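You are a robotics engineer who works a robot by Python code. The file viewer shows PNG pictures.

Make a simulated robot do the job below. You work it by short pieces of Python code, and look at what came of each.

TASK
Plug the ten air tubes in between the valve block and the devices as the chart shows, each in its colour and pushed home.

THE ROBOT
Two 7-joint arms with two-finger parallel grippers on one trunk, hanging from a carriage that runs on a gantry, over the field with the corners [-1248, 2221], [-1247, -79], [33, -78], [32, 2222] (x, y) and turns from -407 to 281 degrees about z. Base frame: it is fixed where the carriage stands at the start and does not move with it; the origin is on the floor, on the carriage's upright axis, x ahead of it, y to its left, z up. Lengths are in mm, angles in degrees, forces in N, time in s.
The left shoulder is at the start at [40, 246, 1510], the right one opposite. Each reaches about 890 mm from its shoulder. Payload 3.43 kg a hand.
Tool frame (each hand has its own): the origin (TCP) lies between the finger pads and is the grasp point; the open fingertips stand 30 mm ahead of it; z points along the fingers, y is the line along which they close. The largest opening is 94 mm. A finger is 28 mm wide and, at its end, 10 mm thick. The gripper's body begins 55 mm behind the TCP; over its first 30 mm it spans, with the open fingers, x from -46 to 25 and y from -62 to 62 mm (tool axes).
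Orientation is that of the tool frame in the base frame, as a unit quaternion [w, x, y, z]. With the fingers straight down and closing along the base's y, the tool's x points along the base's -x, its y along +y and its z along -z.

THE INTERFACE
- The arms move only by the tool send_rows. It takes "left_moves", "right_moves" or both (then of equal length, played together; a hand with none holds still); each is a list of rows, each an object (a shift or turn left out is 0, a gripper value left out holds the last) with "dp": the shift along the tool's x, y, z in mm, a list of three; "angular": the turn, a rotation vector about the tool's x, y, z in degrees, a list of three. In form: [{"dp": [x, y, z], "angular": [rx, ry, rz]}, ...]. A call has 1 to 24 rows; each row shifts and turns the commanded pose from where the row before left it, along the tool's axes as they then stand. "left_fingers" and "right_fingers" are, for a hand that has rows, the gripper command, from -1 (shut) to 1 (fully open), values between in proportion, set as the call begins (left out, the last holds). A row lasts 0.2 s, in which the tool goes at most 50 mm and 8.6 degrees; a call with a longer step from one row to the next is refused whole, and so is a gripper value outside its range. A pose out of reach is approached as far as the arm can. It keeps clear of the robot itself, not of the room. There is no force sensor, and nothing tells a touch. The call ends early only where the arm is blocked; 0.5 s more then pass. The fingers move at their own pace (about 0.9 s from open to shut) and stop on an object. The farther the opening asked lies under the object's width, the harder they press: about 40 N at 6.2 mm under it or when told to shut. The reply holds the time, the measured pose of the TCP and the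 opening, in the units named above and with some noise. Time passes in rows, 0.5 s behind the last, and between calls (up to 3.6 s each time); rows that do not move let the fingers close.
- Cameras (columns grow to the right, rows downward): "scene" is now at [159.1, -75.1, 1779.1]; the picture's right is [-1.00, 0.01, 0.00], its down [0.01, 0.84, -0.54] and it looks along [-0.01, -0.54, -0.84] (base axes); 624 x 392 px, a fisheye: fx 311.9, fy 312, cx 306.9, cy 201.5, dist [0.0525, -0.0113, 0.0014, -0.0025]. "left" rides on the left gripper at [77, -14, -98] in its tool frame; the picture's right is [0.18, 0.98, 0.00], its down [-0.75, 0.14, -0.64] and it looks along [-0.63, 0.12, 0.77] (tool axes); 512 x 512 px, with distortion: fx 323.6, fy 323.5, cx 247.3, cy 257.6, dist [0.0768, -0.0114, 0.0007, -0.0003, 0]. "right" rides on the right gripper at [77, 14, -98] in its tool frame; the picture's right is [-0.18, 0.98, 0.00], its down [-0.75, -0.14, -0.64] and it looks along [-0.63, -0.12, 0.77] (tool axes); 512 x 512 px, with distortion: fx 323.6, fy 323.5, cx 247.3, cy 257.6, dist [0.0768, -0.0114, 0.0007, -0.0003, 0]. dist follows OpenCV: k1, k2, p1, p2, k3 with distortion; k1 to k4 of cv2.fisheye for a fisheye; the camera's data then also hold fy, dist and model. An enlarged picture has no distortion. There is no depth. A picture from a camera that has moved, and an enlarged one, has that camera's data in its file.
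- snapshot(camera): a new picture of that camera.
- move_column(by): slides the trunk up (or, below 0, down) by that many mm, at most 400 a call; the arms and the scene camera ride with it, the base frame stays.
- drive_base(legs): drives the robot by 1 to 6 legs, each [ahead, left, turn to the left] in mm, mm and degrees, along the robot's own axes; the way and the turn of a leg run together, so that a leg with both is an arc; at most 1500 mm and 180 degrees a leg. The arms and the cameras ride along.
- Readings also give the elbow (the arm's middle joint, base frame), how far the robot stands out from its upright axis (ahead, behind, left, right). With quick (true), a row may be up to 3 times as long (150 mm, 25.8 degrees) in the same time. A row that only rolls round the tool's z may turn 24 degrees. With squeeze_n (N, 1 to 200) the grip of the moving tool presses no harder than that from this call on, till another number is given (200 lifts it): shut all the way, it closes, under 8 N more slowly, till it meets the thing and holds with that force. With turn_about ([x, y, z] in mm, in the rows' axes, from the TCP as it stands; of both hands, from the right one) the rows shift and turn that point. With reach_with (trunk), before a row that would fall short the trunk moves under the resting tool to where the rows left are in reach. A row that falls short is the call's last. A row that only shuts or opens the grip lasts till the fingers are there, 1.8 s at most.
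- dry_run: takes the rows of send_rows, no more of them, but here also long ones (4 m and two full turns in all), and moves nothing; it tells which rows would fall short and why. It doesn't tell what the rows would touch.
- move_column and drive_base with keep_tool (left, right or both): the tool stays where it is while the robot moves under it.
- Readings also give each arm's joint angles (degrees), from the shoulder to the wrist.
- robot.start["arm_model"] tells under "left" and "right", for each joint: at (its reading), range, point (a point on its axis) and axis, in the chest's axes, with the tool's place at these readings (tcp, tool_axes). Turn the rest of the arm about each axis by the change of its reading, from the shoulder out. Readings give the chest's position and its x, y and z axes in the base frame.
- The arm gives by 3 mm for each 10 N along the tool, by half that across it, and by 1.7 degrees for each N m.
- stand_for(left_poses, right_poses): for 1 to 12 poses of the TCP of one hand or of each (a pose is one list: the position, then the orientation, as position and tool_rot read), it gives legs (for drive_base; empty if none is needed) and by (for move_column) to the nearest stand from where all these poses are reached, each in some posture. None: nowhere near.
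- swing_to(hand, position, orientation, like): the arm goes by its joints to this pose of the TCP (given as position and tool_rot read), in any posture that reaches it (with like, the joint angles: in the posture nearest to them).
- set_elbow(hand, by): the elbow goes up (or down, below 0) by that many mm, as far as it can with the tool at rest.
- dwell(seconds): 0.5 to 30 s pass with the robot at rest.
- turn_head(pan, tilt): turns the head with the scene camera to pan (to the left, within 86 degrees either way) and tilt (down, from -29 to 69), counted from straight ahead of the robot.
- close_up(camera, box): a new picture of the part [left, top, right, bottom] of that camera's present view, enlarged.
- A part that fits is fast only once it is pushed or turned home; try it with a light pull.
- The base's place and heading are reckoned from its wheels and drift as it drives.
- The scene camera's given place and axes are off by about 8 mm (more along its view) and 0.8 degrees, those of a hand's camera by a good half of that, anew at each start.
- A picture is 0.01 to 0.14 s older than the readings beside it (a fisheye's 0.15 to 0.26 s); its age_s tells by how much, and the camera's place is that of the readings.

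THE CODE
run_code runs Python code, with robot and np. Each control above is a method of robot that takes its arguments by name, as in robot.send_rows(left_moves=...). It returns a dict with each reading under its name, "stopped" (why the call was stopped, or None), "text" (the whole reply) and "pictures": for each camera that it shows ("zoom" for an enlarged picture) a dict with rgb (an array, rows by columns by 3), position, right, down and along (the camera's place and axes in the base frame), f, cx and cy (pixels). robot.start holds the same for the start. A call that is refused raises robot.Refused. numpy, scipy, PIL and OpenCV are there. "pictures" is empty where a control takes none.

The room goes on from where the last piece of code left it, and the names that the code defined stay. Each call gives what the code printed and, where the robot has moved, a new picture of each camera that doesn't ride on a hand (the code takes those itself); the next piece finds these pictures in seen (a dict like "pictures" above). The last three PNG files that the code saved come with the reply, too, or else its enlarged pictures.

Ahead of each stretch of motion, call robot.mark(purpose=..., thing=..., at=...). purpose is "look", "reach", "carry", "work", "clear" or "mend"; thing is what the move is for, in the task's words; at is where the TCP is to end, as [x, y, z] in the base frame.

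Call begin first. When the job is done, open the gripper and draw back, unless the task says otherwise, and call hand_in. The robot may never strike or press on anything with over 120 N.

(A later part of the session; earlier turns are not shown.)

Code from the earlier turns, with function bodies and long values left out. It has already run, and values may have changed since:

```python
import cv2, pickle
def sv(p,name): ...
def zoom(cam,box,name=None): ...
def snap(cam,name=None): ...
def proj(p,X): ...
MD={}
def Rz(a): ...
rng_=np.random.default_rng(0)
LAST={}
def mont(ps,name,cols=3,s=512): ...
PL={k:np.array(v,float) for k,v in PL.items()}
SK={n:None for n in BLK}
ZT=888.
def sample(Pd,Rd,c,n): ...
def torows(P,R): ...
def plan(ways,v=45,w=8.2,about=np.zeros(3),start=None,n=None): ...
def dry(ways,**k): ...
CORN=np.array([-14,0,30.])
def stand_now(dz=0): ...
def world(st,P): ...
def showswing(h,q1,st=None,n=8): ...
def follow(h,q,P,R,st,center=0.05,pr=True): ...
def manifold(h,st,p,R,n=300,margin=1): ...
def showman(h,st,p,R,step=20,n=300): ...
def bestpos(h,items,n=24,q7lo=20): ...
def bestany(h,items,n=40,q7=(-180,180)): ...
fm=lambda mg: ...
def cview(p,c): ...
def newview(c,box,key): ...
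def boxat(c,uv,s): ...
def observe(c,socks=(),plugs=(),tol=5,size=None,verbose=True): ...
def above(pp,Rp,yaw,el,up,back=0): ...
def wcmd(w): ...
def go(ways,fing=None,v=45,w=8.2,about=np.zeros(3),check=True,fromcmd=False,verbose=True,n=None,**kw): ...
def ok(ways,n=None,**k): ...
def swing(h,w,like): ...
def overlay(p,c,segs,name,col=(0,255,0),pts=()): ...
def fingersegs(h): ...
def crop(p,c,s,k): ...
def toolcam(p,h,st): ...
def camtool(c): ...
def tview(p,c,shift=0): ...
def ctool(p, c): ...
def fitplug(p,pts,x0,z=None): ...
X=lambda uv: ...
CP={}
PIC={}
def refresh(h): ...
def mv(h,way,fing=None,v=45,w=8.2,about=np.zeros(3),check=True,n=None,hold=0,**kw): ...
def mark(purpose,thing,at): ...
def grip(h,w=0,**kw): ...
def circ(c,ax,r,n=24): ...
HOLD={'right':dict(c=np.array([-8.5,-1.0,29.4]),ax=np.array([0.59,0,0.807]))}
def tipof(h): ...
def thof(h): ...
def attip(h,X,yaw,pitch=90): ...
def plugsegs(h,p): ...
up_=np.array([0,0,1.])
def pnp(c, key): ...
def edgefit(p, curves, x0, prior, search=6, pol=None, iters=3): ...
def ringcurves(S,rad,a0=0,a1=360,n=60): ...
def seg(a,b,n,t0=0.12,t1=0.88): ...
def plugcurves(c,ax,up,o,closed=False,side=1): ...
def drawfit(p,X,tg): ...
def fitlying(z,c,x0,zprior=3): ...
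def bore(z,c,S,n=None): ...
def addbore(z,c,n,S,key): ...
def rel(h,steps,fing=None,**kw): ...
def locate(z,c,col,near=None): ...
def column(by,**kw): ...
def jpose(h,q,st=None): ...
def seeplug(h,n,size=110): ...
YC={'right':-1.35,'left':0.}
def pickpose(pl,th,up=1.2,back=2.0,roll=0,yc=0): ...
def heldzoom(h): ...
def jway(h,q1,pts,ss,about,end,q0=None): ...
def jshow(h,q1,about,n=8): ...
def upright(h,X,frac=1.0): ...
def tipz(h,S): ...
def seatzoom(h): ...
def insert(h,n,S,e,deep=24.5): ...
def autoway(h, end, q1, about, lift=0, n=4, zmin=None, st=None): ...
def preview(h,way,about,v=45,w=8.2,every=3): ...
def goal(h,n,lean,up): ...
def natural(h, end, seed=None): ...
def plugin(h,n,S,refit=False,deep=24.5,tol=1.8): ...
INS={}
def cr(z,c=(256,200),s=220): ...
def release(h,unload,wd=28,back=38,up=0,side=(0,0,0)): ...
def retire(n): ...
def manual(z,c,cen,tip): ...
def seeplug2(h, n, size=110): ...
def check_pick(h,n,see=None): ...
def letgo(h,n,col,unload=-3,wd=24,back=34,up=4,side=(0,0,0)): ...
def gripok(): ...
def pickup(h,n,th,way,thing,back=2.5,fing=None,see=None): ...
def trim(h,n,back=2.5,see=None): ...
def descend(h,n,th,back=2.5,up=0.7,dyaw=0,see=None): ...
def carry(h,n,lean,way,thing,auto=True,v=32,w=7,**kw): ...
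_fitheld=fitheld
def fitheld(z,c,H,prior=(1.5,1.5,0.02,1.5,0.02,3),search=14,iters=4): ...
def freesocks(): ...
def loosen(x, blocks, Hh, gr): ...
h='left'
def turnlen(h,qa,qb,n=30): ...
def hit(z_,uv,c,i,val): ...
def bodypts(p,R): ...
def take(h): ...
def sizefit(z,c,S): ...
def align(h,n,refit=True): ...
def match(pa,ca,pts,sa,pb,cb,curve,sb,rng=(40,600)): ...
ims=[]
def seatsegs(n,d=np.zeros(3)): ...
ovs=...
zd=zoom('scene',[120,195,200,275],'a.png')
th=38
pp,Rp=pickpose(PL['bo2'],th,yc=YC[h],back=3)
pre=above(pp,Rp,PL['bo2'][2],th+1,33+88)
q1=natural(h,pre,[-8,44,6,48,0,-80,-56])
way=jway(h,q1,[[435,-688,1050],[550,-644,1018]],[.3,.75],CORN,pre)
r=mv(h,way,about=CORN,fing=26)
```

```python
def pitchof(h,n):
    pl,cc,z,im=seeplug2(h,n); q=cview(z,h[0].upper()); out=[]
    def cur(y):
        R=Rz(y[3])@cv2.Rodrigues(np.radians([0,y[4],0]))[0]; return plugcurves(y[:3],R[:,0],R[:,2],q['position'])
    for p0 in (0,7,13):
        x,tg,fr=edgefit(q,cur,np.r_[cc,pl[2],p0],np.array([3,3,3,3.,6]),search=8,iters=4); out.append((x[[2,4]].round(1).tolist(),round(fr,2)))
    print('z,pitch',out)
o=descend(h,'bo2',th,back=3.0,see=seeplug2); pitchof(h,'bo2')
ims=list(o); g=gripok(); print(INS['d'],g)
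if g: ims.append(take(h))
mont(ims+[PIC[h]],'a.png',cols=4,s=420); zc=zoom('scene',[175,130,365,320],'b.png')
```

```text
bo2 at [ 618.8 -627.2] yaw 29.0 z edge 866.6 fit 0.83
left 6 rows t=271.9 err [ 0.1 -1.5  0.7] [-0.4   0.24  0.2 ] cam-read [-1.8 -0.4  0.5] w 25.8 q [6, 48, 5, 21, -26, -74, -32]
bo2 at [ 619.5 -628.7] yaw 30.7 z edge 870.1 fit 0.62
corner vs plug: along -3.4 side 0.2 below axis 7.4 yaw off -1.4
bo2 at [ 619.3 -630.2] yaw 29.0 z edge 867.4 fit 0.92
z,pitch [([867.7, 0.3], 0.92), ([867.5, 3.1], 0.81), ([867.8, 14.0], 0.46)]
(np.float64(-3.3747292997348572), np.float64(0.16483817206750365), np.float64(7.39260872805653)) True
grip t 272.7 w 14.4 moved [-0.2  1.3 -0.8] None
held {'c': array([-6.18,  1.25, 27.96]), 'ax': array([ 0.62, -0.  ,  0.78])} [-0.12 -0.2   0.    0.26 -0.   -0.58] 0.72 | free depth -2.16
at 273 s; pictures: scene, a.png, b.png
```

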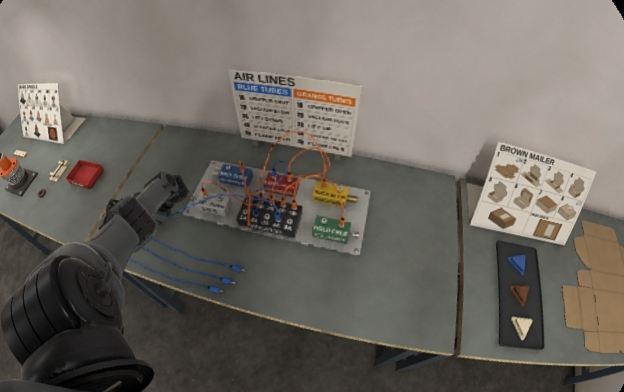

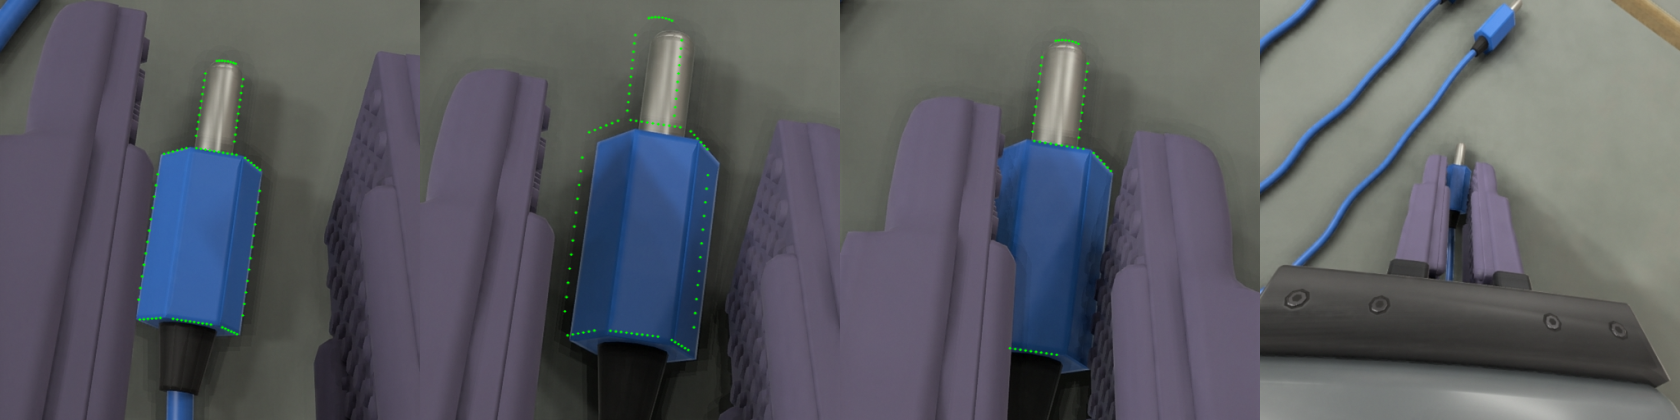

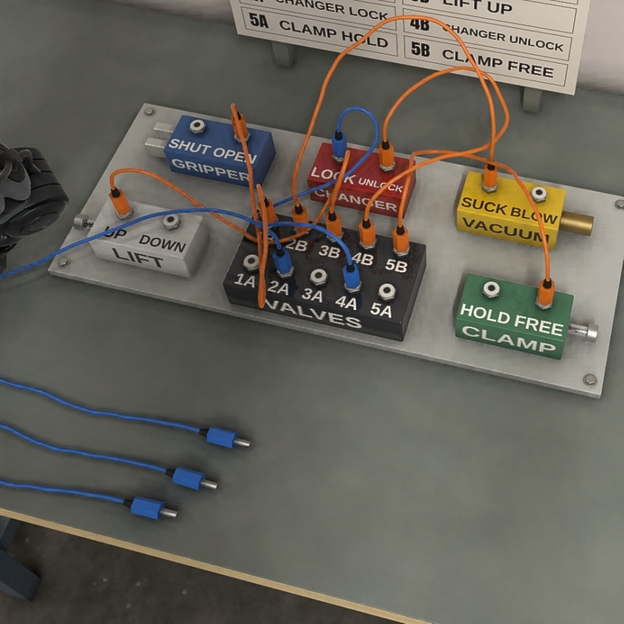

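```python
p,R=CP[h]; p0=p-np.array([-0.2,1.3,-0.8]); cc=np.array([619.3,-630.2,867.1]); c_=R.T@(cc-p0); print(c_)
H=dict(c=np.array([c_[0],YC[h],c_[2]]),ax=HOLD[h]['ax'].copy()); z=heldzoom(h); H2,x,fr,im=fitheld(z,'L',H); print(H2,x,fr)
for d0 in (-1.5,0,1.5):
    q=tview(z,'L'); vd=H2['c']+20*H2['ax']-q['position']; vd/=np.linalg.norm(vd)
    H3,x,fr,im3=_fitheld(z,'L',dict(c=H2['c']+d0*vd,ax=H2['ax']),(1.5,1.5,3,1.5,0.02,3),7,4); print(d0,x.round(2),round(fr,2),H3['c'])
HOLD[h]=H2
lean=105; end=goal(h,'BLOW',lean,18); tip0=p+R@tipof(h); print(tip0,thof(h))
showman(h,stand_now(),*end,step=25)
q1=natural(h,end,[30,25,10,45,10,-30,30]); print(turnlen(h,np.array(LAST[h+'_joint angles']),q1))
way=jway(h,q1,[tip0+[-12,-4,42],[500,-620,985],[300,-615,1030],[110,-680,1040],[0,-800,1040],[-8,-872,1000],[-4,-893,960]],[0.04,0.22,0.5,0.75,0.93,0.99,1.0],tipof(h),end)
preview(h,way,tipof(h),v=40,w=7.5,every=2); sv(dict(rgb=im),'a.png')
```

```text
[-7.56  2.95 28.16]
{'c': array([-7.18,  1.61, 28.64]), 'ax': array([ 0.62, -0.02,  0.78])} [ 0.61  0.16 -0.    0.65  0.    1.1 ] 0.9629629629629629
-1.5 [-0.   -0.24  1.31 -0.61 -0.    0.05] 0.83 [-7.09  1.35 28.48]
0 [-0.   -0.24 -0.15 -0.61 -0.    0.13] 0.83 [-7.11  1.36 28.51]
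1.5 [ 0.65 -0.31 -4.93 -0.83  0.   -0.36] 0.74 [-5.12  1.02 26.16]
[ 644.11 -612.95  866.5 ] 38.41370619039041
    [  84.   -6.  146.   58.   -2.    9. -113.] m 1 elbow [ -22. -510. 1394.]
    [  81.  -10.  136.   58.    5.    8. -103.] m 11 elbow [ -33. -496. 1381.]
    [ 74. -14. 116.  56.  18.   6. -86.] m 9 elbow [ -43. -473. 1349.]
    [ 48. -12.  54.  50.  44. -18. -38.] m 11 elbow [  -2. -437. 1248.]
    [ 53. -14.  66.  51.  41. -12. -47.] m 9 elbow [ -16. -440. 1265.]
    [ 39.  -4.  24.  49.  46. -36. -14.] m 19 elbow [  46. -437. 1211.]
    [ 33.   7.   1.  52.  39. -52.  12.] m 30 elbow [ 103. -447. 1191.]
    [ 30.  16. -13.  55.  26. -60.  34.] m 39 elbow [ 146. -462. 1190.]
    [ 31.  24. -23.  57.   7. -64.  61.] m 47 elbow [ 183. -484. 1203.]
    [ 36.  31. -35.  57. -13. -63.  87.] m 52 elbow [ 202. -511. 1230.]
    [ 40.  34. -42.  56. -22. -61. 100.] m 54 elbow [ 205. -525. 1246.]
    [ 50.  36. -60.  53. -36. -54. 122.] m 48 elbow [ 197. -550. 1282.]
    [ 45.  36. -52.  54. -31. -58. 113.] m 52 elbow [ 202. -541. 1267.]
    [ 62.  36. -86.  50. -45. -42. 144.] m 28 elbow [ 175. -570. 1323.]
    [  76.   31. -119.   49.  -46.  -25.  168.] m 4 elbow [ 136. -580. 1366.]
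posture [ 31.  13.  -9.  54.  31. -58.  27.] margin 36.0
(118, 113)
   0 pt [ 644. -613.  867.] cam [ 567. -639. 1026.] wrist [ 472. -708. 1007.] q [  6.  48.   6.  22. -26. -74. -32.]
   2 pt [ 622. -618.  922.] cam [ 546. -627. 1084.] wrist [ 452. -699. 1074.] q [-10.  47.  29.  49. -55. -87.  -6.]
   4 pt [ 556. -620.  964.] cam [ 483. -605. 1126.] wrist [ 392. -681. 1129.] q [ -11.   33.   48.   74.  -62. -106.   -2.]
   6 pt [ 482. -620.  991.] cam [ 411. -581. 1151.] wrist [ 324. -660. 1170.] q [ -11.   22.   48.   93.  -51. -112.   -7.]
   8 pt [ 404. -618. 1013.] cam [ 340. -553. 1167.] wrist [ 261. -633. 1206.] q [ -17.   20.   38.  109.  -23. -113.  -13.]
   10 pt [ 325. -615. 1027.] cam [ 264. -527. 1171.] wrist [ 193. -602. 1230.] q [ -22.   26.   22.  119.   -0. -113.   -8.]
   12 pt [ 243. -623. 1034.] cam [ 186. -515. 1166.] wrist [ 128. -584. 1244.] q [ -17.   27.   12.  122.   -0. -113.   10.]
   14 pt [ 163. -652. 1039.] cam [ 109. -529. 1157.] wrist [  67. -589. 1251.] q [  -7.   30.    1.  119.    0. -113.   27.]
   16 pt [  88. -694. 1040.] cam [  35. -558. 1144.] wrist [  10. -605. 1250.] q [   4.   31.  -10.  112.    2. -108.   42.]
   18 pt [  25. -752. 1040.] cam [ -28. -609. 1134.] wrist [ -36. -644. 1247.] q [  16.   30.  -18.  100.    3. -100.   52.]
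   20 pt [  -4. -828. 1032.] cam [ -59. -680. 1116.] wrist [ -51. -701. 1232.] q [ 24.  29. -21.  86.   5. -88.  57.]
   22 pt [  -6. -886.  979.] cam [ -62. -736. 1058.] wrist [ -45. -751. 1175.] q [ 29.  26. -22.  67.   7. -72.  60.]
   24 pt [  -3. -896.  937.] cam [ -59. -746. 1016.] wrist [ -40. -760. 1133.] q [ 31.  24. -24.  58.   7. -64.  61.]
24 rows (False, 'left hand would fall short: row 14, 15, 16 (row 14: joint 5, 7 at its end (1 is at the shoulder); short by 11.0 mm and 2.0 degrees; another posture of the arm reaches the last pose; with reach_with the robot looks for a place from which the rows are in reach)')
at 273 s; pictures: scene, a.png
```

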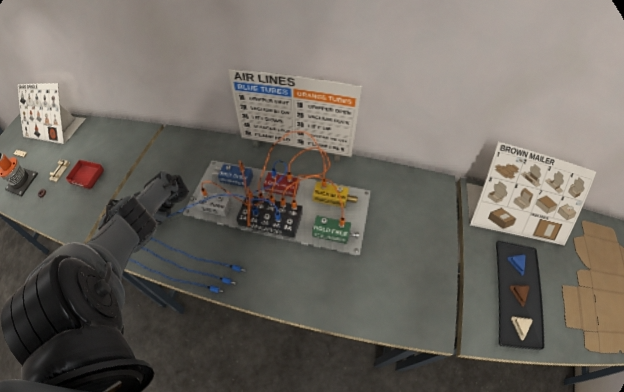

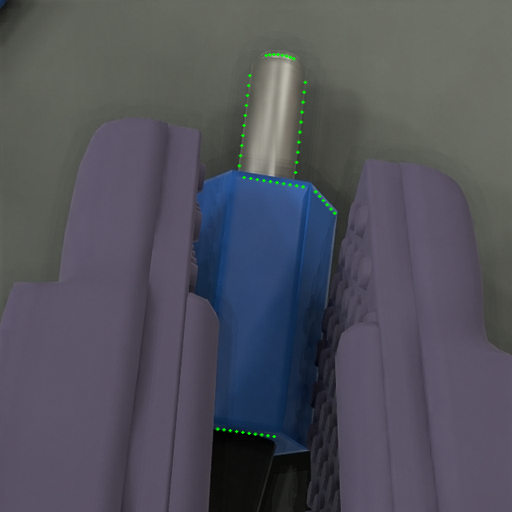

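```python
lean=102
mark('carry','blue tube 2A - VACUUM BLOW, plug to port BLOW',goal(h,'BLOW',lean,-16)[0])
column(45); refresh(h); p,R=CP[h]; tip0=p+R@tipof(h); end=goal(h,'BLOW',lean,18)
T=lambda X,yaw,pitch: attip(h,X,yaw,pitch)
way=[T([590,-612,955],36,22),T([470,-615,1000],52,58),T([300,-620,1030],72,86),T([120,-680,1040],90,90),T([5,-795,1040],lean,90),T([-7,-872,1000],lean,90),T([-4,-893,960],lean,90),end]
preview(h,way,tipof(h),v=40,w=7.5,every=2)
```

```text
column t 273.9 [30.5, -75.3, 1500.8] None
   0 pt [ 645. -614.  910.] cam [ 568. -639. 1069.] wrist [ 473. -708. 1051.] q [  6.  48.   6.  22. -25. -74. -32.]
   2 pt [ 619. -612.  935.] cam [ 570. -624. 1107.] wrist [ 479. -700. 1111.] q [ -7.  48.  30.  40. -54. -80. -12.]
   4 pt [ 582. -612.  960.] cam [ 568. -602. 1138.] wrist [ 486. -682. 1170.] q [ -8.  40.  58.  53. -75. -89.  -4.]
   6 pt [ 541. -613.  978.] cam [ 555. -574. 1152.] wrist [ 489. -654. 1210.] q [   3.   26.   82.   70.  -73. -104.  -19.]
   8 pt [ 495. -614.  993.] cam [ 532. -545. 1154.] wrist [ 485. -619. 1235.] q [  15.   16.   95.   86.  -61. -108.  -38.]
   10 pt [ 437. -616. 1008.] cam [ 484. -515. 1148.] wrist [ 457. -578. 1246.] q [  25.    6.  104.  100.  -51. -107.  -50.]
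   12 pt [ 363. -618. 1022.] cam [ 405. -486. 1137.] wrist [ 397. -533. 1246.] q [  37.   -6.  112.  114.  -45. -101.  -58.]
   14 pt [ 286. -621. 1031.] cam [ 316. -469. 1120.] wrist [ 322. -498. 1236.] q [ 51. -17. 122. 124. -41. -90. -63.]
   16 pt [ 213. -639. 1037.] cam [ 223. -482. 1121.] wrist [ 233. -506. 1237.] q [ -8. -19.  61. 127. -50. -68.  18.]
   18 pt [ 143. -668. 1040.] cam [ 134. -509. 1120.] wrist [ 147. -529. 1237.] q [-23.   6.  15. 124.  14. -69.  12.]
   20 pt [  78. -708. 1040.] cam [  52. -549. 1119.] wrist [  68. -566. 1236.] q [ -8.  27. -12. 114.  44. -76.  19.]
   22 pt [  23. -760. 1040.] cam [ -16. -605. 1119.] wrist [   0. -621. 1236.] q [  9.  27. -23.  99.  47. -80.  24.]
   24 pt [  -2. -830. 1030.] cam [ -51. -677. 1109.] wrist [ -33. -692. 1225.] q [ 20.  20. -18.  80.  39. -73.  25.]
   26 pt [  -6. -886.  978.] cam [ -54. -733. 1057.] wrist [ -36. -748. 1174.] q [ 28.  14. -10.  59.  28. -59.  28.]
   28 pt [  -3. -896.  937.] cam [ -51. -743. 1016.] wrist [ -33. -758. 1133.] q [ 31.  13.  -8.  46.  24. -50.  32.]
28 rows (True, 'every row is in reach')
at 274 s; pictures: scene
```

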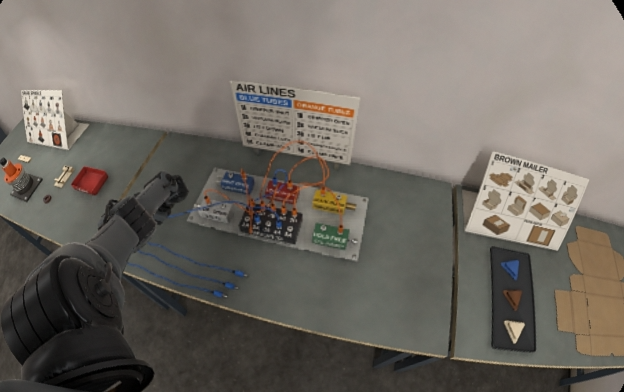

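```python
way=[T([590,-618,948],38,24),T([470,-630,985],58,62),T([310,-645,1015],80,86),T([130,-680,1030],94,90),T([5,-795,1035],lean,90),T([-7,-872,1000],lean,90),T([-4,-893,960],lean,90),end]
preview(h,way,tipof(h),v=40,w=7.5,every=2)
way=[T([590,-618,948],38,22),T([470,-640,990],56,58),T([310,-665,1030],76,84),T([130,-700,1040],94,90),T([5,-800,1035],lean,90),T([-7,-872,1000],lean,90),T([-4,-893,960],lean,90),end]
preview(h,way,tipof(h),v=40,w=7.5,every=2)
```

```text
0 pt [ 645. -614.  910.] cam [ 568. -639. 1069.] wrist [ 473. -708. 1051.] q [  6.  48.   6.  22. -25. -74. -32.]
   2 pt [ 621. -615.  929.] cam [ 573. -627. 1101.] wrist [ 482. -704. 1106.] q [ -5.  49.  28.  37. -51. -78. -14.]
   4 pt [ 587. -618.  949.] cam [ 574. -609. 1128.] wrist [ 494. -690. 1160.] q [ -8.  43.  53.  48. -70. -84.  -5.]
   6 pt [ 551. -622.  963.] cam [ 562. -582. 1137.] wrist [ 499. -664. 1196.] q [ -1.  32.  76.  60. -78. -95.  -7.]
   8 pt [ 509. -626.  975.] cam [ 540. -554. 1136.] wrist [ 497. -631. 1216.] q [  11.   20.   93.   76.  -69. -103.  -24.]
   10 pt [ 458. -631.  988.] cam [ 499. -528. 1128.] wrist [ 477. -593. 1226.] q [  22.   11.  104.   91.  -59. -104.  -38.]
   12 pt [ 387. -637. 1003.] cam [ 417. -505. 1120.] wrist [ 412. -553. 1228.] q [ 32.  -2. 109. 107. -53. -97. -41.]
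   14 pt [ 308. -645. 1015.] cam [ 320. -491. 1105.] wrist [ 329. -519. 1220.] q [ 38. -17. 113. 118. -50. -83. -37.]
   16 pt [ 232. -656. 1023.] cam [ 227. -499. 1108.] wrist [ 239. -523. 1224.] q [ -9. -18.  56. 123. -31. -67.   9.]
   18 pt [ 156. -672. 1029.] cam [ 136. -513. 1109.] wrist [ 150. -533. 1226.] q [-22.   5.  14. 122.  24. -68.   7.]
   20 pt [  85. -703. 1032.] cam [  52. -546. 1111.] wrist [  68. -563. 1228.] q [ -7.  25. -14. 112.  56. -75.   9.]
   22 pt [  27. -755. 1034.] cam [ -15. -600. 1114.] wrist [   2. -616. 1230.] q [  9.  25. -23.  97.  57. -78.  14.]
   24 pt [  -2. -826. 1028.] cam [ -50. -673. 1107.] wrist [ -32. -688. 1223.] q [ 20.  17. -16.  80.  46. -71.  17.]
   26 pt [  -6. -886.  979.] cam [ -54. -733. 1058.] wrist [ -36. -748. 1175.] q [ 28.  12.  -6.  58.  32. -57.  22.]
   28 pt [  -3. -896.  937.] cam [ -51. -743. 1016.] wrist [ -33. -758. 1133.] q [ 32.  11.  -5.  46.  27. -48.  27.]
28 rows (True, 'every row is in reach')
   0 pt [ 645. -614.  910.] cam [ 568. -639. 1069.] wrist [ 473. -708. 1051.] q [  6.  48.   6.  22. -25. -74. -32.]
   2 pt [ 619. -615.  930.] cam [ 571. -628. 1102.] wrist [ 480. -705. 1107.] q [ -5.  48.  29.  38. -51. -79. -14.]
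   4 pt [ 582. -619.  952.] cam [ 568. -609. 1130.] wrist [ 489. -692. 1162.] q [ -7.  43.  54.  48. -70. -86.  -4.]
   6 pt [ 542. -626.  968.] cam [ 553. -586. 1142.] wrist [ 491. -669. 1200.] q [  2.  31.  78.  62. -76. -99.  -9.]
   8 pt [ 496. -635.  982.] cam [ 528. -564. 1143.] wrist [ 485. -641. 1224.] q [  13.   20.   92.   78.  -66. -105.  -26.]
   10 pt [ 438. -645. 1000.] cam [ 476. -541. 1141.] wrist [ 454. -606. 1238.] q [  23.    9.  100.   94.  -57. -104.  -36.]
   12 pt [ 363. -656. 1021.] cam [ 394. -523. 1136.] wrist [ 389. -570. 1245.] q [ 32.  -4. 104. 109. -51. -98. -39.]
   14 pt [ 285. -669. 1032.] cam [ 300. -517. 1125.] wrist [ 308. -548. 1240.] q [ 30. -18.  98. 118. -47. -84. -27.]
   16 pt [ 209. -681. 1038.] cam [ 204. -524. 1124.] wrist [ 216. -549. 1240.] q [ -9. -13.  47. 122. -21. -71.   7.]
   18 pt [ 133. -699. 1040.] cam [ 108. -540. 1119.] wrist [ 123. -558. 1236.] q [-18.  18.   5. 119.  28. -72.  19.]
   20 pt [  64. -734. 1039.] cam [  28. -578. 1118.] wrist [  44. -594. 1235.] q [ -1.  30. -17. 108.  42. -79.  26.]
   22 pt [   9. -789. 1036.] cam [ -37. -636. 1115.] wrist [ -19. -651. 1232.] q [ 14.  26. -23.  91.  41. -79.  30.]
   24 pt [  -6. -861. 1009.] cam [ -54. -708. 1088.] wrist [ -37. -723. 1205.] q [ 24.  18. -14.  71.  31. -68.  30.]
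   26 pt [  -3. -895.  951.] cam [ -52. -742. 1030.] wrist [ -34. -757. 1147.] q [ 30.  14. -10.  51.  23. -54.  34.]
   27 pt [  -3. -896.  937.] cam [ -51. -743. 1016.] wrist [ -33. -758. 1133.] q [ 31.  14. -10.  47.  22. -51.  35.]
27 rows (True, 'every row is in reach')
at 274 s; pictures: scene
```

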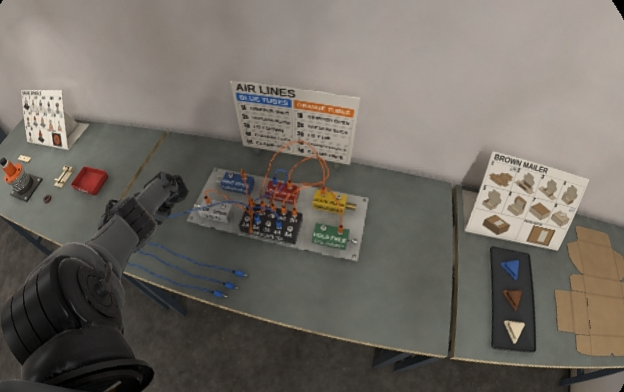

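```python
def score(h,way,about,v=40,w=7.5):
    rows,PRs=plan({h:way},start={h:CP[h]},about=about,v=v,w=w); P,R=PRs[h]
    Q=follow(h,np.array(LAST[h+'_joint angles']),P,R,stand_now(),pr=False); m=MD[h]['rng']
    mg=np.minimum(Q-m[:,0],m[:,1]-Q); return np.abs(np.diff(Q,axis=0)).sum(),mg[1:].min(),np.abs(np.diff(Q,axis=0)).max(),len(P)-1
res=[]
for (p1,p2,p3) in ((8,30,70),(4,20,60),(12,40,80),(4,35,80)):
  for (y1,y2,y3) in ((30,38,62),(36,52,78),(40,65,90)):
    for (z2,z3) in ((945,985),(960,1015)):
        way=[T([590,-615,928],y1,p1),T([470,-625,z2],y2,p2),T([310,-630,z3],y3,p3),T([130,-680,1030],94,90),T([5,-795,1035],lean,90),T([-7,-872,1000],lean,90),T([-4,-893,960],lean,90),end]
        res.append((score(h,way,tipof(h)),(p1,p2,p3),(y1,y2,y3),(z2,z3),way))
res.sort(key=lambda r:r[0][0]-8*min(r[0][1],15))
for r in res[:8]: print(np.round(r[0]),r[1:4])
way=res[0][4]; preview(h,way,tipof(h),v=40,w=7.5,every=2)
```

```text
[876.   3.  21.  27.] ((4, 20, 60), (40, 65, 90), (945, 985))
[915.   7.  18.  27.] ((8, 30, 70), (40, 65, 90), (945, 985))
[908.   4.  22.  26.] ((4, 20, 60), (36, 52, 78), (945, 985))
[908.   2.  21.  27.] ((4, 20, 60), (40, 65, 90), (960, 1015))
[947.   3.  20.  27.] ((8, 30, 70), (40, 65, 90), (960, 1015))
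[938.   2.  22.  26.] ((4, 20, 60), (36, 52, 78), (960, 1015))
[972.   5.  19.  29.] ((4, 35, 80), (40, 65, 90), (945, 985))
[982.   6.  23.  26.] ((4, 20, 60), (30, 38, 62), (945, 985))
   0 pt [ 645. -614.  910.] cam [ 568. -639. 1069.] wrist [ 473. -708. 1051.] q [  6.  48.   6.  22. -25. -74. -32.]
   2 pt [ 590. -615.  928.] cam [ 528. -647. 1093.] wrist [ 447. -733. 1083.] q [  6.  47.  20.  29. -38. -87. -19.]
   4 pt [ 529. -620.  937.] cam [ 487. -644. 1110.] wrist [ 426. -746. 1116.] q [  7.  42.  39.  37. -49. -98.  -5.]
   6 pt [ 472. -625.  945.] cam [ 450. -637. 1122.] wrist [ 412. -748. 1144.] q [   9.   34.   56.   47.  -53. -108.    3.]
   8 pt [ 423. -627.  955.] cam [ 408. -604. 1132.] wrist [ 387. -712. 1178.] q [   9.   19.   67.   70.  -52. -112.    4.]
   10 pt [ 377. -628.  967.] cam [ 366. -570. 1136.] wrist [ 360. -667. 1205.] q [  10.    8.   72.   89.  -46. -109.    2.]
   12 pt [ 327. -629.  981.] cam [ 313. -539. 1135.] wrist [ 323. -619. 1222.] q [  10.   -4.   73.  104.  -42. -102.    4.]
   14 pt [ 258. -638. 1000.] cam [ 239. -516. 1130.] wrist [ 254. -574. 1233.] q [  1. -12.  62. 116. -41. -89.  16.]
   16 pt [ 184. -659. 1021.] cam [ 162. -514. 1124.] wrist [ 177. -550. 1237.] q [-20.   5.  30. 122. -27. -77.  44.]
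   18 pt [ 112. -689. 1031.] cam [  83. -531. 1110.] wrist [  99. -548. 1227.] q [-19.  39.  -5. 119.   5. -76.  63.]
   20 pt [  50. -733. 1034.] cam [  12. -577. 1113.] wrist [  29. -593. 1230.] q [ -0.  37. -17. 108.   7. -81.  65.]
   22 pt [   6. -793. 1035.] cam [ -42. -640. 1114.] wrist [ -25. -655. 1231.] q [ 15.  32. -23.  92.   6. -81.  66.]
   24 pt [  -7. -863. 1008.] cam [ -55. -710. 1087.] wrist [ -37. -725. 1203.] q [ 25.  28. -23.  73.   4. -71.  63.]
   26 pt [  -3. -895.  950.] cam [ -52. -742. 1029.] wrist [ -34. -757. 1146.] q [ 31.  24. -26.  53.   4. -58.  63.]
   27 pt [  -3. -896.  937.] cam [ -51. -743. 1016.] wrist [ -33. -758. 1133.] q [ 32.  23. -27.  49.   5. -56.  64.]
27 rows (True, 'every row is in reach')
at 274 s; pictures: scene
```

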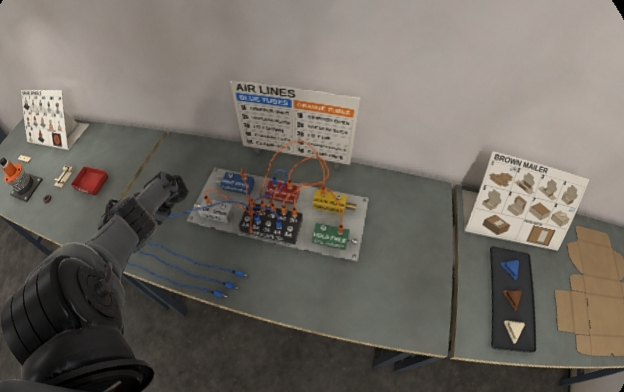

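```python
def mk(x): return [T([590,-615,x[8]],x[3],x[0]),T([470,-622,x[6]],x[4],x[1]),T([310,-632,x[7]],x[5],x[2]),T([130,-680,1025],96,90),T([5,-795,1035],lean,90),T([-7,-872,1000],lean,90),T([-4,-893,960],lean,90),end]
res=[]
for i in range(60):
    x=np.array([8,33,72,40,66,90,930,975,918])+rng_.normal(0,1,9)*[3,6,6,4,7,5,8,8,3]; w_=mk(x); res.append((score(h,w_,tipof(h)),x,w_))
res.sort(key=lambda r:r[0][0]-25*min(r[0][1],11))
for r in res[:5]: print(np.round(r[0]),r[1].round())
way=res[0][2]; preview(h,way,tipof(h),v=40,w=7.5,every=2)
```

```text
[863.  13.  18.  27.] [  7.  31.  63.  40.  62.  95. 921. 965. 917.]
[873.  15.  15.  28.] [  6.  47.  69.  40.  69. 100. 918. 968. 920.]
[883.  13.  21.  28.] [  7.  44.  60.  33.  79.  91. 922. 973. 923.]
[885.  13.  19.  28.] [  8.  40.  63.  37.  80.  93. 934. 974. 919.]
[890.  12.  18.  28.] [  9.  38.  65.  44.  65.  98. 934. 974. 917.]
   0 pt [ 645. -614.  910.] cam [ 568. -639. 1069.] wrist [ 473. -708. 1051.] q [  6.  48.   6.  22. -25. -74. -32.]
   2 pt [ 594. -615.  917.] cam [ 537. -642. 1084.] wrist [ 455. -727. 1079.] q [  5.  47.  21.  28. -37. -83. -20.]
   4 pt [ 537. -618.  919.] cam [ 504. -627. 1095.] wrist [ 438. -725. 1111.] q [  2.  41.  41.  40. -53. -91.  -4.]
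   6 pt [ 483. -621.  920.] cam [ 472. -608. 1098.] wrist [ 427. -711. 1137.] q [  3.  31.  60.  53. -60. -99.   3.]
   8 pt [ 432. -624.  926.] cam [ 426. -582. 1100.] wrist [ 402. -683. 1158.] q [   5.   19.   70.   71.  -58. -102.    5.]
   10 pt [ 385. -626.  940.] cam [ 374. -555. 1104.] wrist [ 370. -647. 1180.] q [   7.    7.   74.   87.  -52. -100.    7.]
   12 pt [ 333. -630.  958.] cam [ 313. -534. 1108.] wrist [ 327. -609. 1199.] q [  6.  -3.  73. 101. -47. -95.  13.]
   14 pt [ 265. -639.  982.] cam [ 237. -517. 1110.] wrist [ 257. -572. 1214.] q [ -4.  -9.  58. 113. -43. -84.  28.]
   16 pt [ 192. -657. 1009.] cam [ 162. -515. 1113.] wrist [ 180. -550. 1225.] q [-22.   9.  28. 120. -24. -75.  49.]
   18 pt [ 118. -686. 1026.] cam [  85. -528. 1105.] wrist [ 101. -545. 1222.] q [-19.  40.  -7. 119.   6. -76.  66.]
   20 pt [  54. -729. 1032.] cam [  14. -574. 1111.] wrist [  31. -590. 1228.] q [ -1.  38. -18. 108.   7. -82.  67.]
   22 pt [   7. -790. 1035.] cam [ -41. -636. 1114.] wrist [ -23. -652. 1231.] q [ 14.  33. -23.  93.   5. -81.  67.]
   24 pt [  -7. -862. 1009.] cam [ -55. -708. 1088.] wrist [ -37. -723. 1205.] q [ 25.  28. -23.  73.   3. -71.  64.]
   26 pt [  -3. -895.  951.] cam [ -52. -742. 1030.] wrist [ -34. -757. 1146.] q [ 31.  24. -26.  53.   4. -58.  64.]
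   27 pt [  -3. -896.  937.] cam [ -51. -743. 1016.] wrist [ -33. -758. 1133.] q [ 33.  23. -27.  49.   4. -56.  65.]
27 rows (True, 'every row is in reach')
at 274 s; pictures: scene
```

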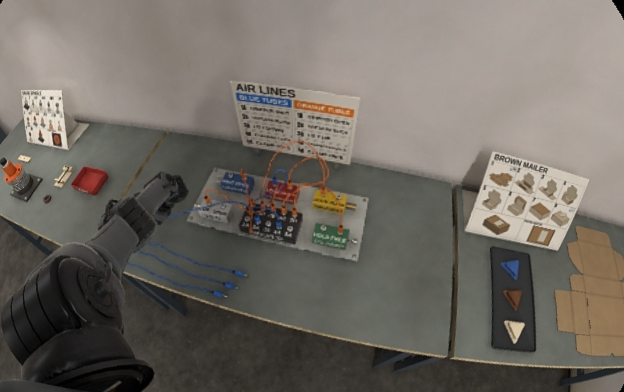

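```python
r=mv(h,way[:4],about=tipof(h),v=40,w=7.5)
zc=zoom('scene',[185,130,365,310]); mont([PIC[h],zc],'a.png',cols=2,s=750)
```

```text
left 19 rows t=278.3 err [-1.7  2.3  0.4] [ 0.24 -0.06  0.05] cam-read [-0.6 -0.9  1. ] w 14.4 q [-22, 41, -4, 120, 3, -74, 68]
at 279 s; pictures: scene, a.png
```

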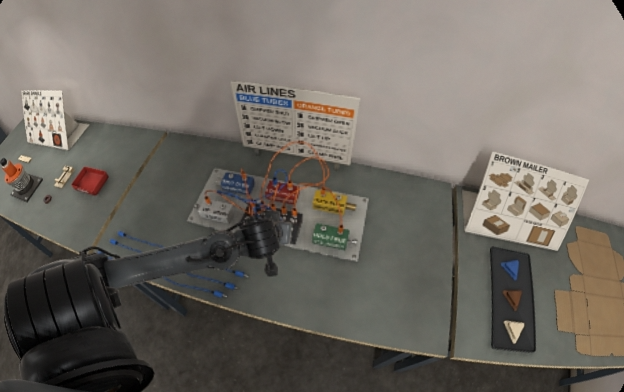

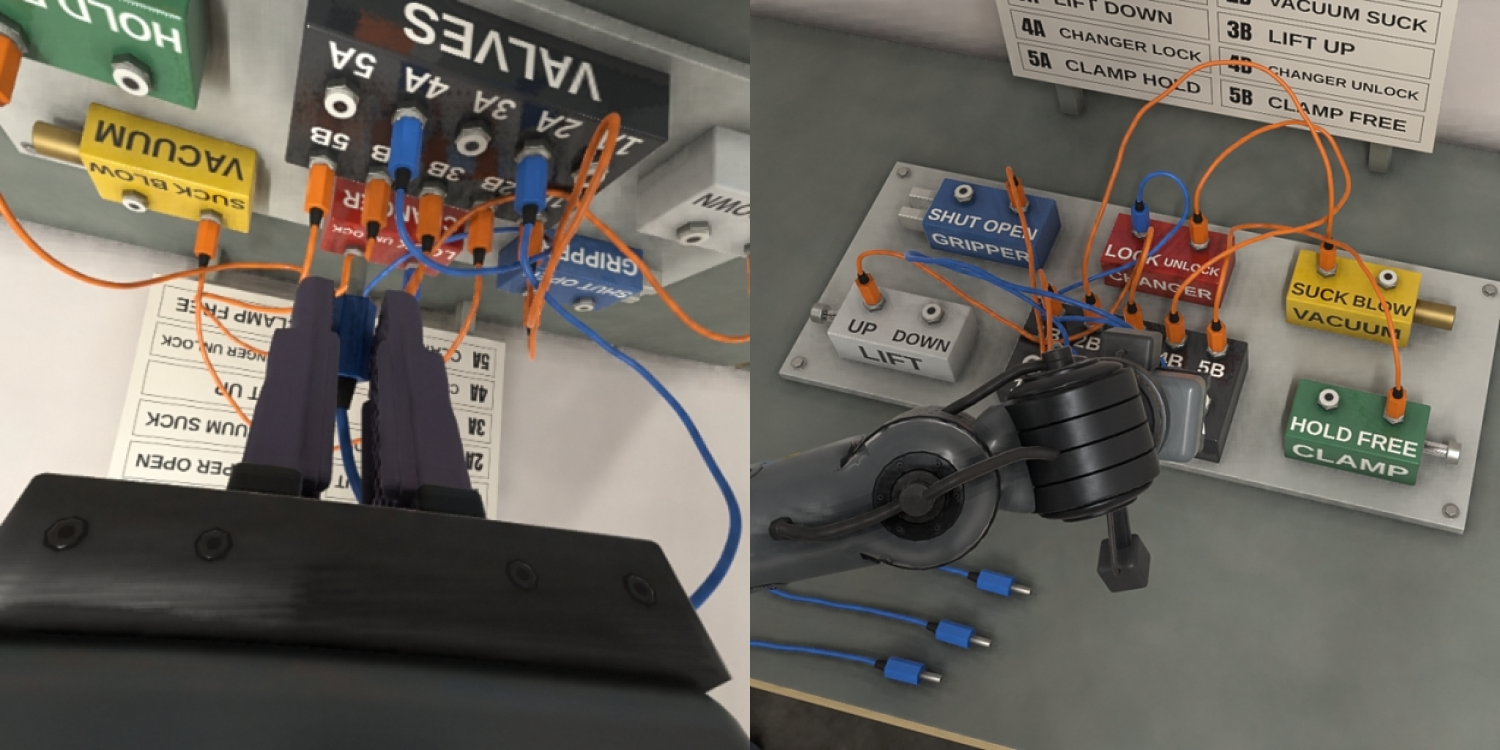

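```python
good=carry(h,'BLOW',lean,way[4:],'blue tube 2A - VACUUM BLOW, plug to port BLOW',auto=False,v=34); zc=zoom('scene',[200,120,380,300],'b.png')
```

```text
left 12 rows t=281.3 err [ 0.2 -1.5  1. ] [-0.08 -0.02 -0.47] cam-read [-0.1 -0.4  0.4] w 14.4 q [33, 24, -28, 49, 2, -55, 67]
held change [ 0.22 -0.14 -0.   -0.75  0.   -0.03] 0.85
Lv40 [('BLOW', [-0.7, -0.7])]
size cue [(np.float64(1.16), 1.0), (np.float64(0.24), 0.92)] -> 0.43
shift [-0.84 -0.37  0.21] [0.29 0.99 0.62] res 0.01 | tip-socket [ 1.25 -0.72 18.65] axis [-0. -0. -1.]
paused
at 282 s; pictures: scene, c.png, b.png
```

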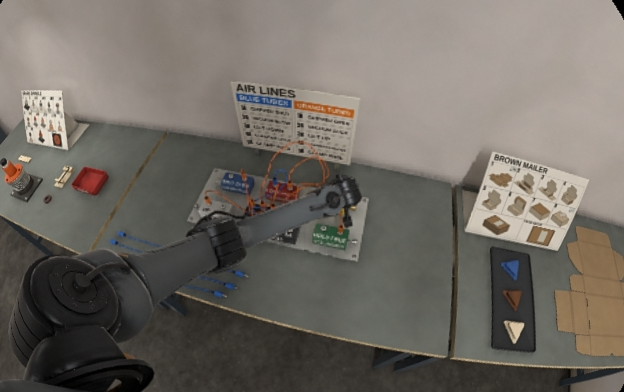

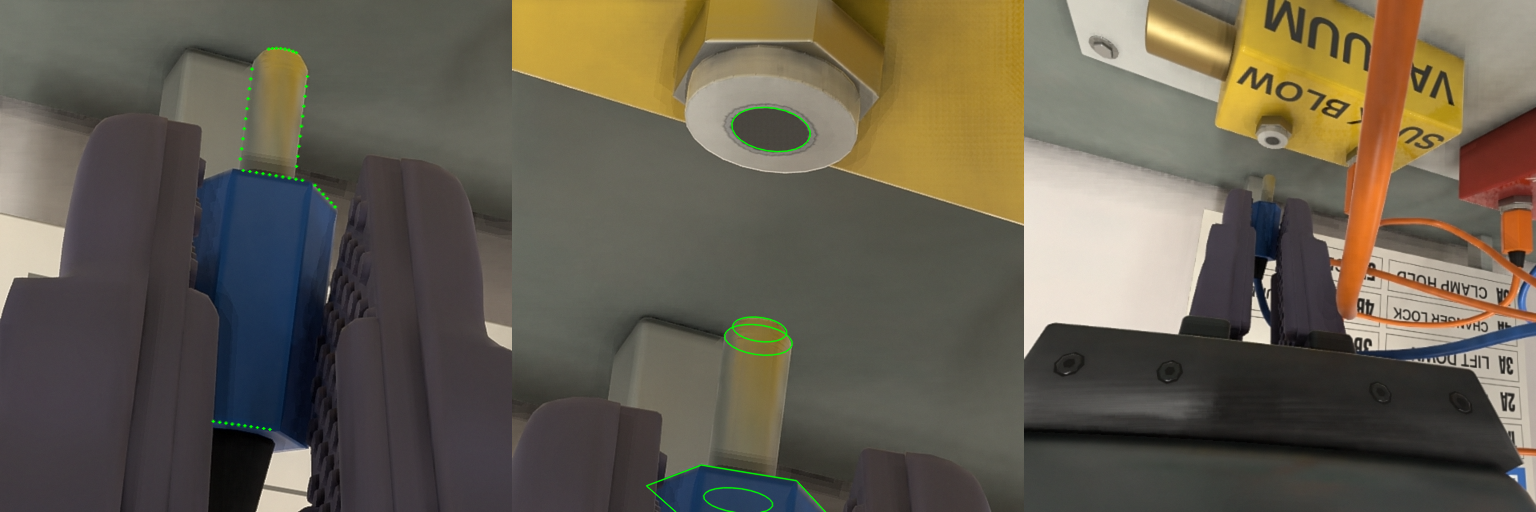

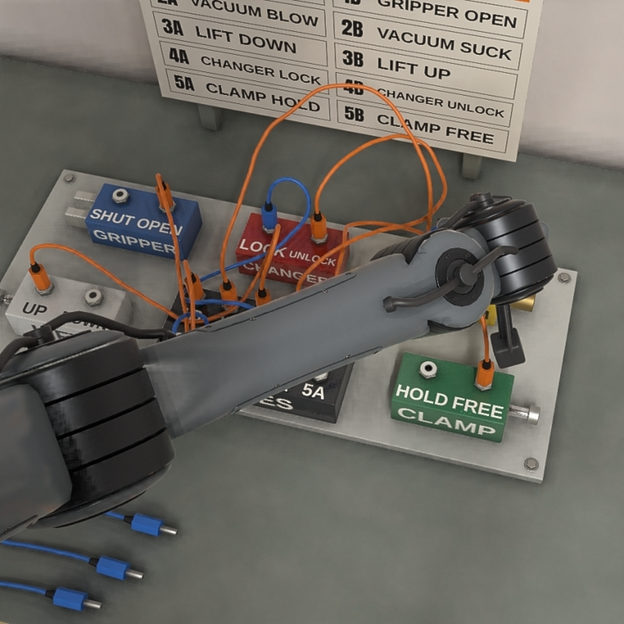

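```python
good=plugin(h,'BLOW',INS['S']); print(good)
```

```text
left 4 rows t=283.5 err [-1.1  1.2 -0.9] [-0.08  0.14  0.01] cam-read [-1.  -0.9  0.1] w 14.4 q [34, 23, -30, 45, 3, -52, 67]
held change [-0.   -0.04 -0.   -0.01  0.   -0.08] 0.89
Lv41 [('BLOW', [-1.9, -0.4])]
size cue [(np.float64(0.72), 0.87), (np.float64(-0.72), 0.82)] -> -0.21
shift [-1.86 -0.51 -0.07] [0.31 1.04 0.53] res 0.02 | tip-socket [-0.01  0.77  2.63] axis [-0. -0. -1.]
t=284.8 asked [  0.   -0.8 -10.1] cam [ 0.9 -2.  -7.6] read [ 1.  -1.8 -9. ] rot [-0.25 -0.4   0.19] w 14.4 None
entered [ 1.26 -1.41 -4.86]
t=286.1 asked [  0.   0. -17.] cam [ -0.7   1.  -12.2] read [  0.7  -1.1 -11.3] rot [-0.23 -0.17  0.27] w 14.4 None
pushed [  0.83  -0.6  -16.96]
t=287.0 asked [ 0.  0. 12.] cam [-0.1 -0.8  0.2] read [-0.5  1.2  1.7] rot [ 0.32  0.33 -0.53] w 14.4 None
pulled [  0.2   -1.21 -16.9 ]
True
at 287 s; pictures: scene, a.png
```

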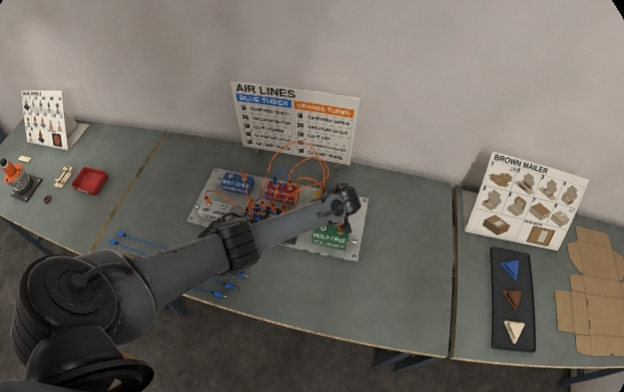

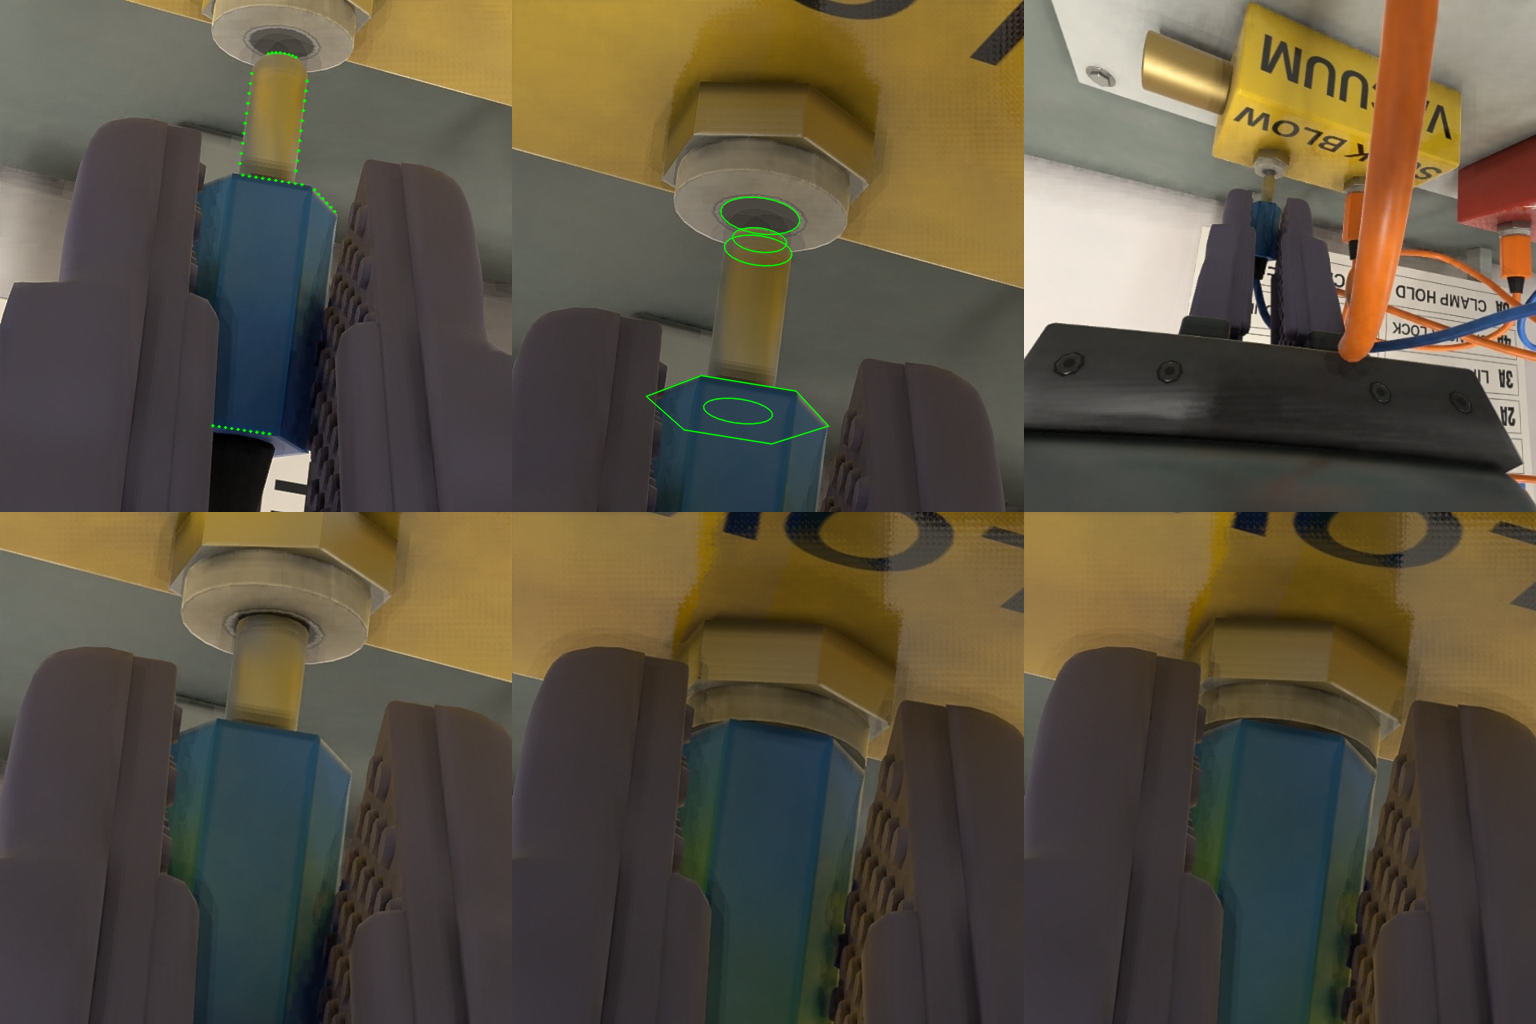

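```python
z=letgo(h,'BLOW','b',back=44,up=22,side=(-2,0,0)); zc=zoom('scene',[200,120,380,300]); mont([z,PIC[h],zc],'a.png',s=600)
```

```text
released t 288.7 [-8.3 29.6 59.6] w 24.4 None
at 289 s; pictures: scene, a.png
```

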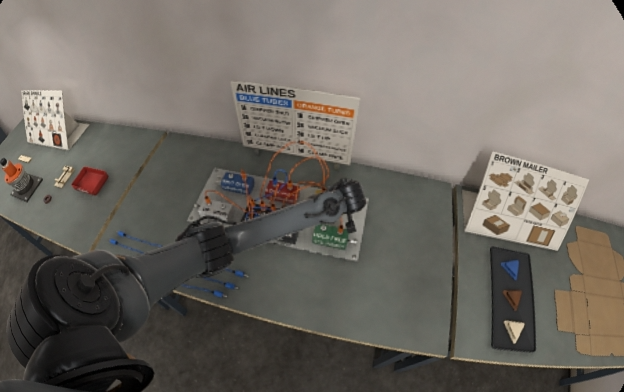

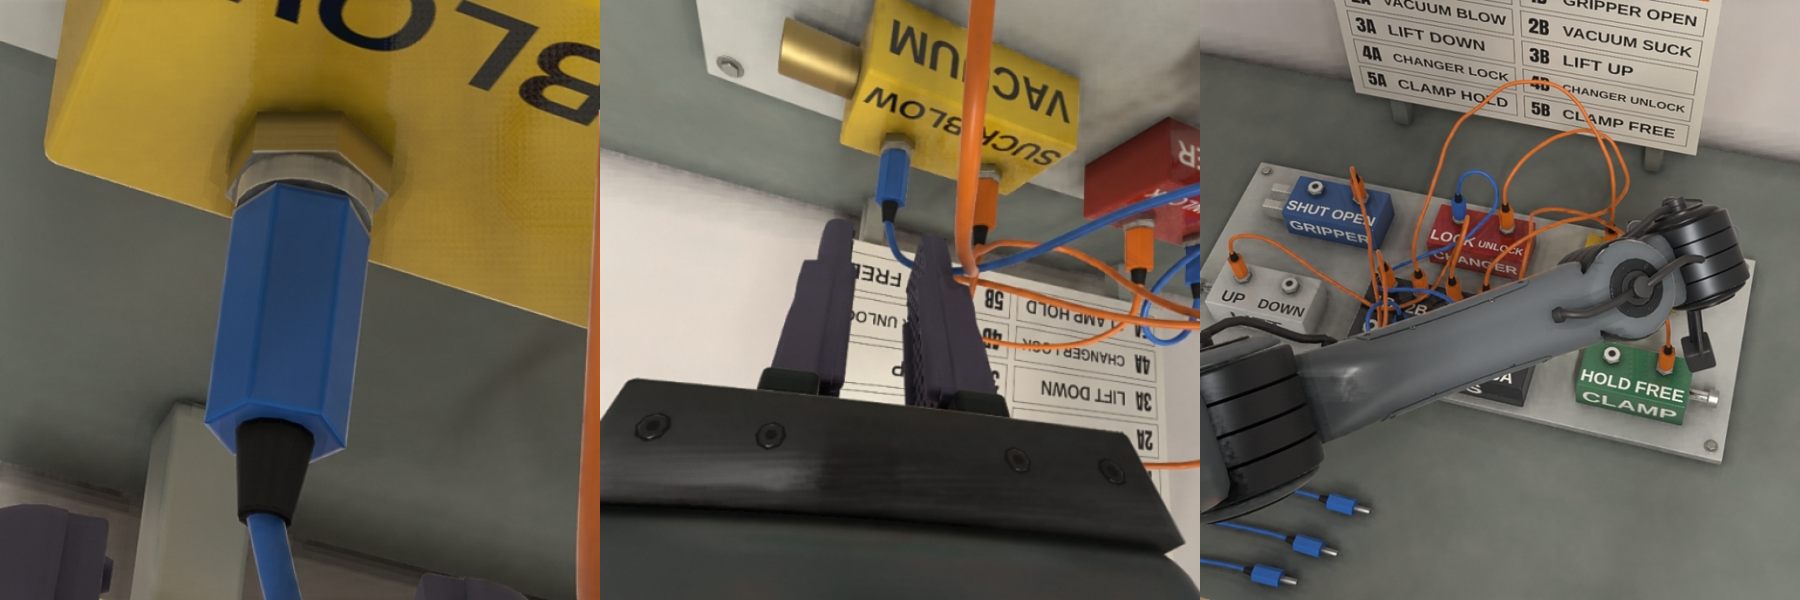

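```python
qs_=cview(snap('scene'),'S')
for n in ('bi3','bi4','bi5'):
    uv=proj(qs_,np.r_[PL[n][:2],ZT+7])[0]; o_=locate(zoom('scene',boxat('S',uv,60)),'S','b',near=PL[n])[0]; print(n,PL[n].round(1),o_)
    if np.linalg.norm(o_[0][:2]-PL[n][:2])<15 and o_[1]<1: PL[n]=o_[0]
th=40
for n in ('bi3','bi4','bi5'):
  pp,Rp=pickpose(PL[n],th,yc=YC[h],back=3); pre=above(pp,Rp,PL[n][2],th+1,30)
  for dz in (60,80,100,120):
    out=[]
    for w_ in (pre,(pp,Rp)):
        Q,P=manifold(h,stand_now(dz),*w_,n=200); Q=Q[(Q[:,5]<-60)&(Q[:,6]>0)&(Q[:,6]<70)]
        out.append(Q[np.abs(Q[:,6]-35).argmin()].round().tolist() if len(Q) else None)
    print(n,dz,out)
print(LAST['trunk travel left (down, up)'])
```

```text
bi3 [ 240.6 -569.8  178.8] (array([ 240.51, -570.08,  178.57]), np.float64(0.19), array([ 36., 165.]))
bi4 [ 255.7 -524.   177.9] (array([ 255.55, -524.47,  178.07]), np.float64(0.28), array([ 34., 138.]))
bi5 [ 281.7 -488.4  181. ] (array([ 281.42, -488.98,  181.19]), np.float64(0.27), array([ 34., 126.]))
bi3 60 [[23.0, 4.0, 107.0, 59.0, -9.0, -102.0, 38.0], [20.0, 9.0, 107.0, 47.0, -6.0, -96.0, 35.0]]
bi3 80 [[21.0, 7.0, 106.0, 53.0, -6.0, -98.0, 35.0], [18.0, 13.0, 107.0, 37.0, -9.0, -91.0, 36.0]]
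bi3 100 [[19.0, 10.0, 106.0, 45.0, -4.0, -94.0, 32.0], [14.0, 21.0, 107.0, 20.0, -8.0, -82.0, 35.0]]
bi3 120 [[17.0, 14.0, 107.0, 34.0, -4.0, -88.0, 32.0], None]
bi4 60 [[21.0, 1.0, 110.0, 65.0, -7.0, -106.0, 32.0], [18.0, 5.0, 112.0, 54.0, -12.0, -100.0, 35.0]]
bi4 80 [[19.0, 3.0, 111.0, 59.0, -12.0, -102.0, 35.0], [16.0, 9.0, 112.0, 45.0, -15.0, -95.0, 37.0]]
bi4 100 [[17.0, 6.0, 111.0, 51.0, -14.0, -98.0, 36.0], [13.0, 13.0, 111.0, 35.0, -13.0, -89.0, 35.0]]
bi4 120 [[15.0, 9.0, 110.0, 43.0, -12.0, -93.0, 35.0], [9.0, 24.0, 111.0, 10.0, -3.0, -77.0, 26.0]]
bi5 60 [[20.0, 2.0, 119.0, 67.0, -17.0, -108.0, 36.0], [16.0, 5.0, 118.0, 57.0, -16.0, -103.0, 35.0]]
bi5 80 [[18.0, 3.0, 118.0, 61.0, -17.0, -104.0, 35.0], [14.0, 7.0, 118.0, 49.0, -16.0, -98.0, 35.0]]
bi5 100 [[16.0, 5.0, 118.0, 54.0, -17.0, -100.0, 36.0], [11.0, 11.0, 117.0, 39.0, -15.0, -92.0, 34.0]]
bi5 120 [[13.0, 8.0, 117.0, 46.0, -16.0, -95.0, 35.0], [7.0, 17.0, 116.0, 23.0, -16.0, -84.0, 35.0]]
[-656.0, 125.0]
at 289 s; pictures: 1252_zoom.png, 1253_zoom.png, 1254_zoom.png
```

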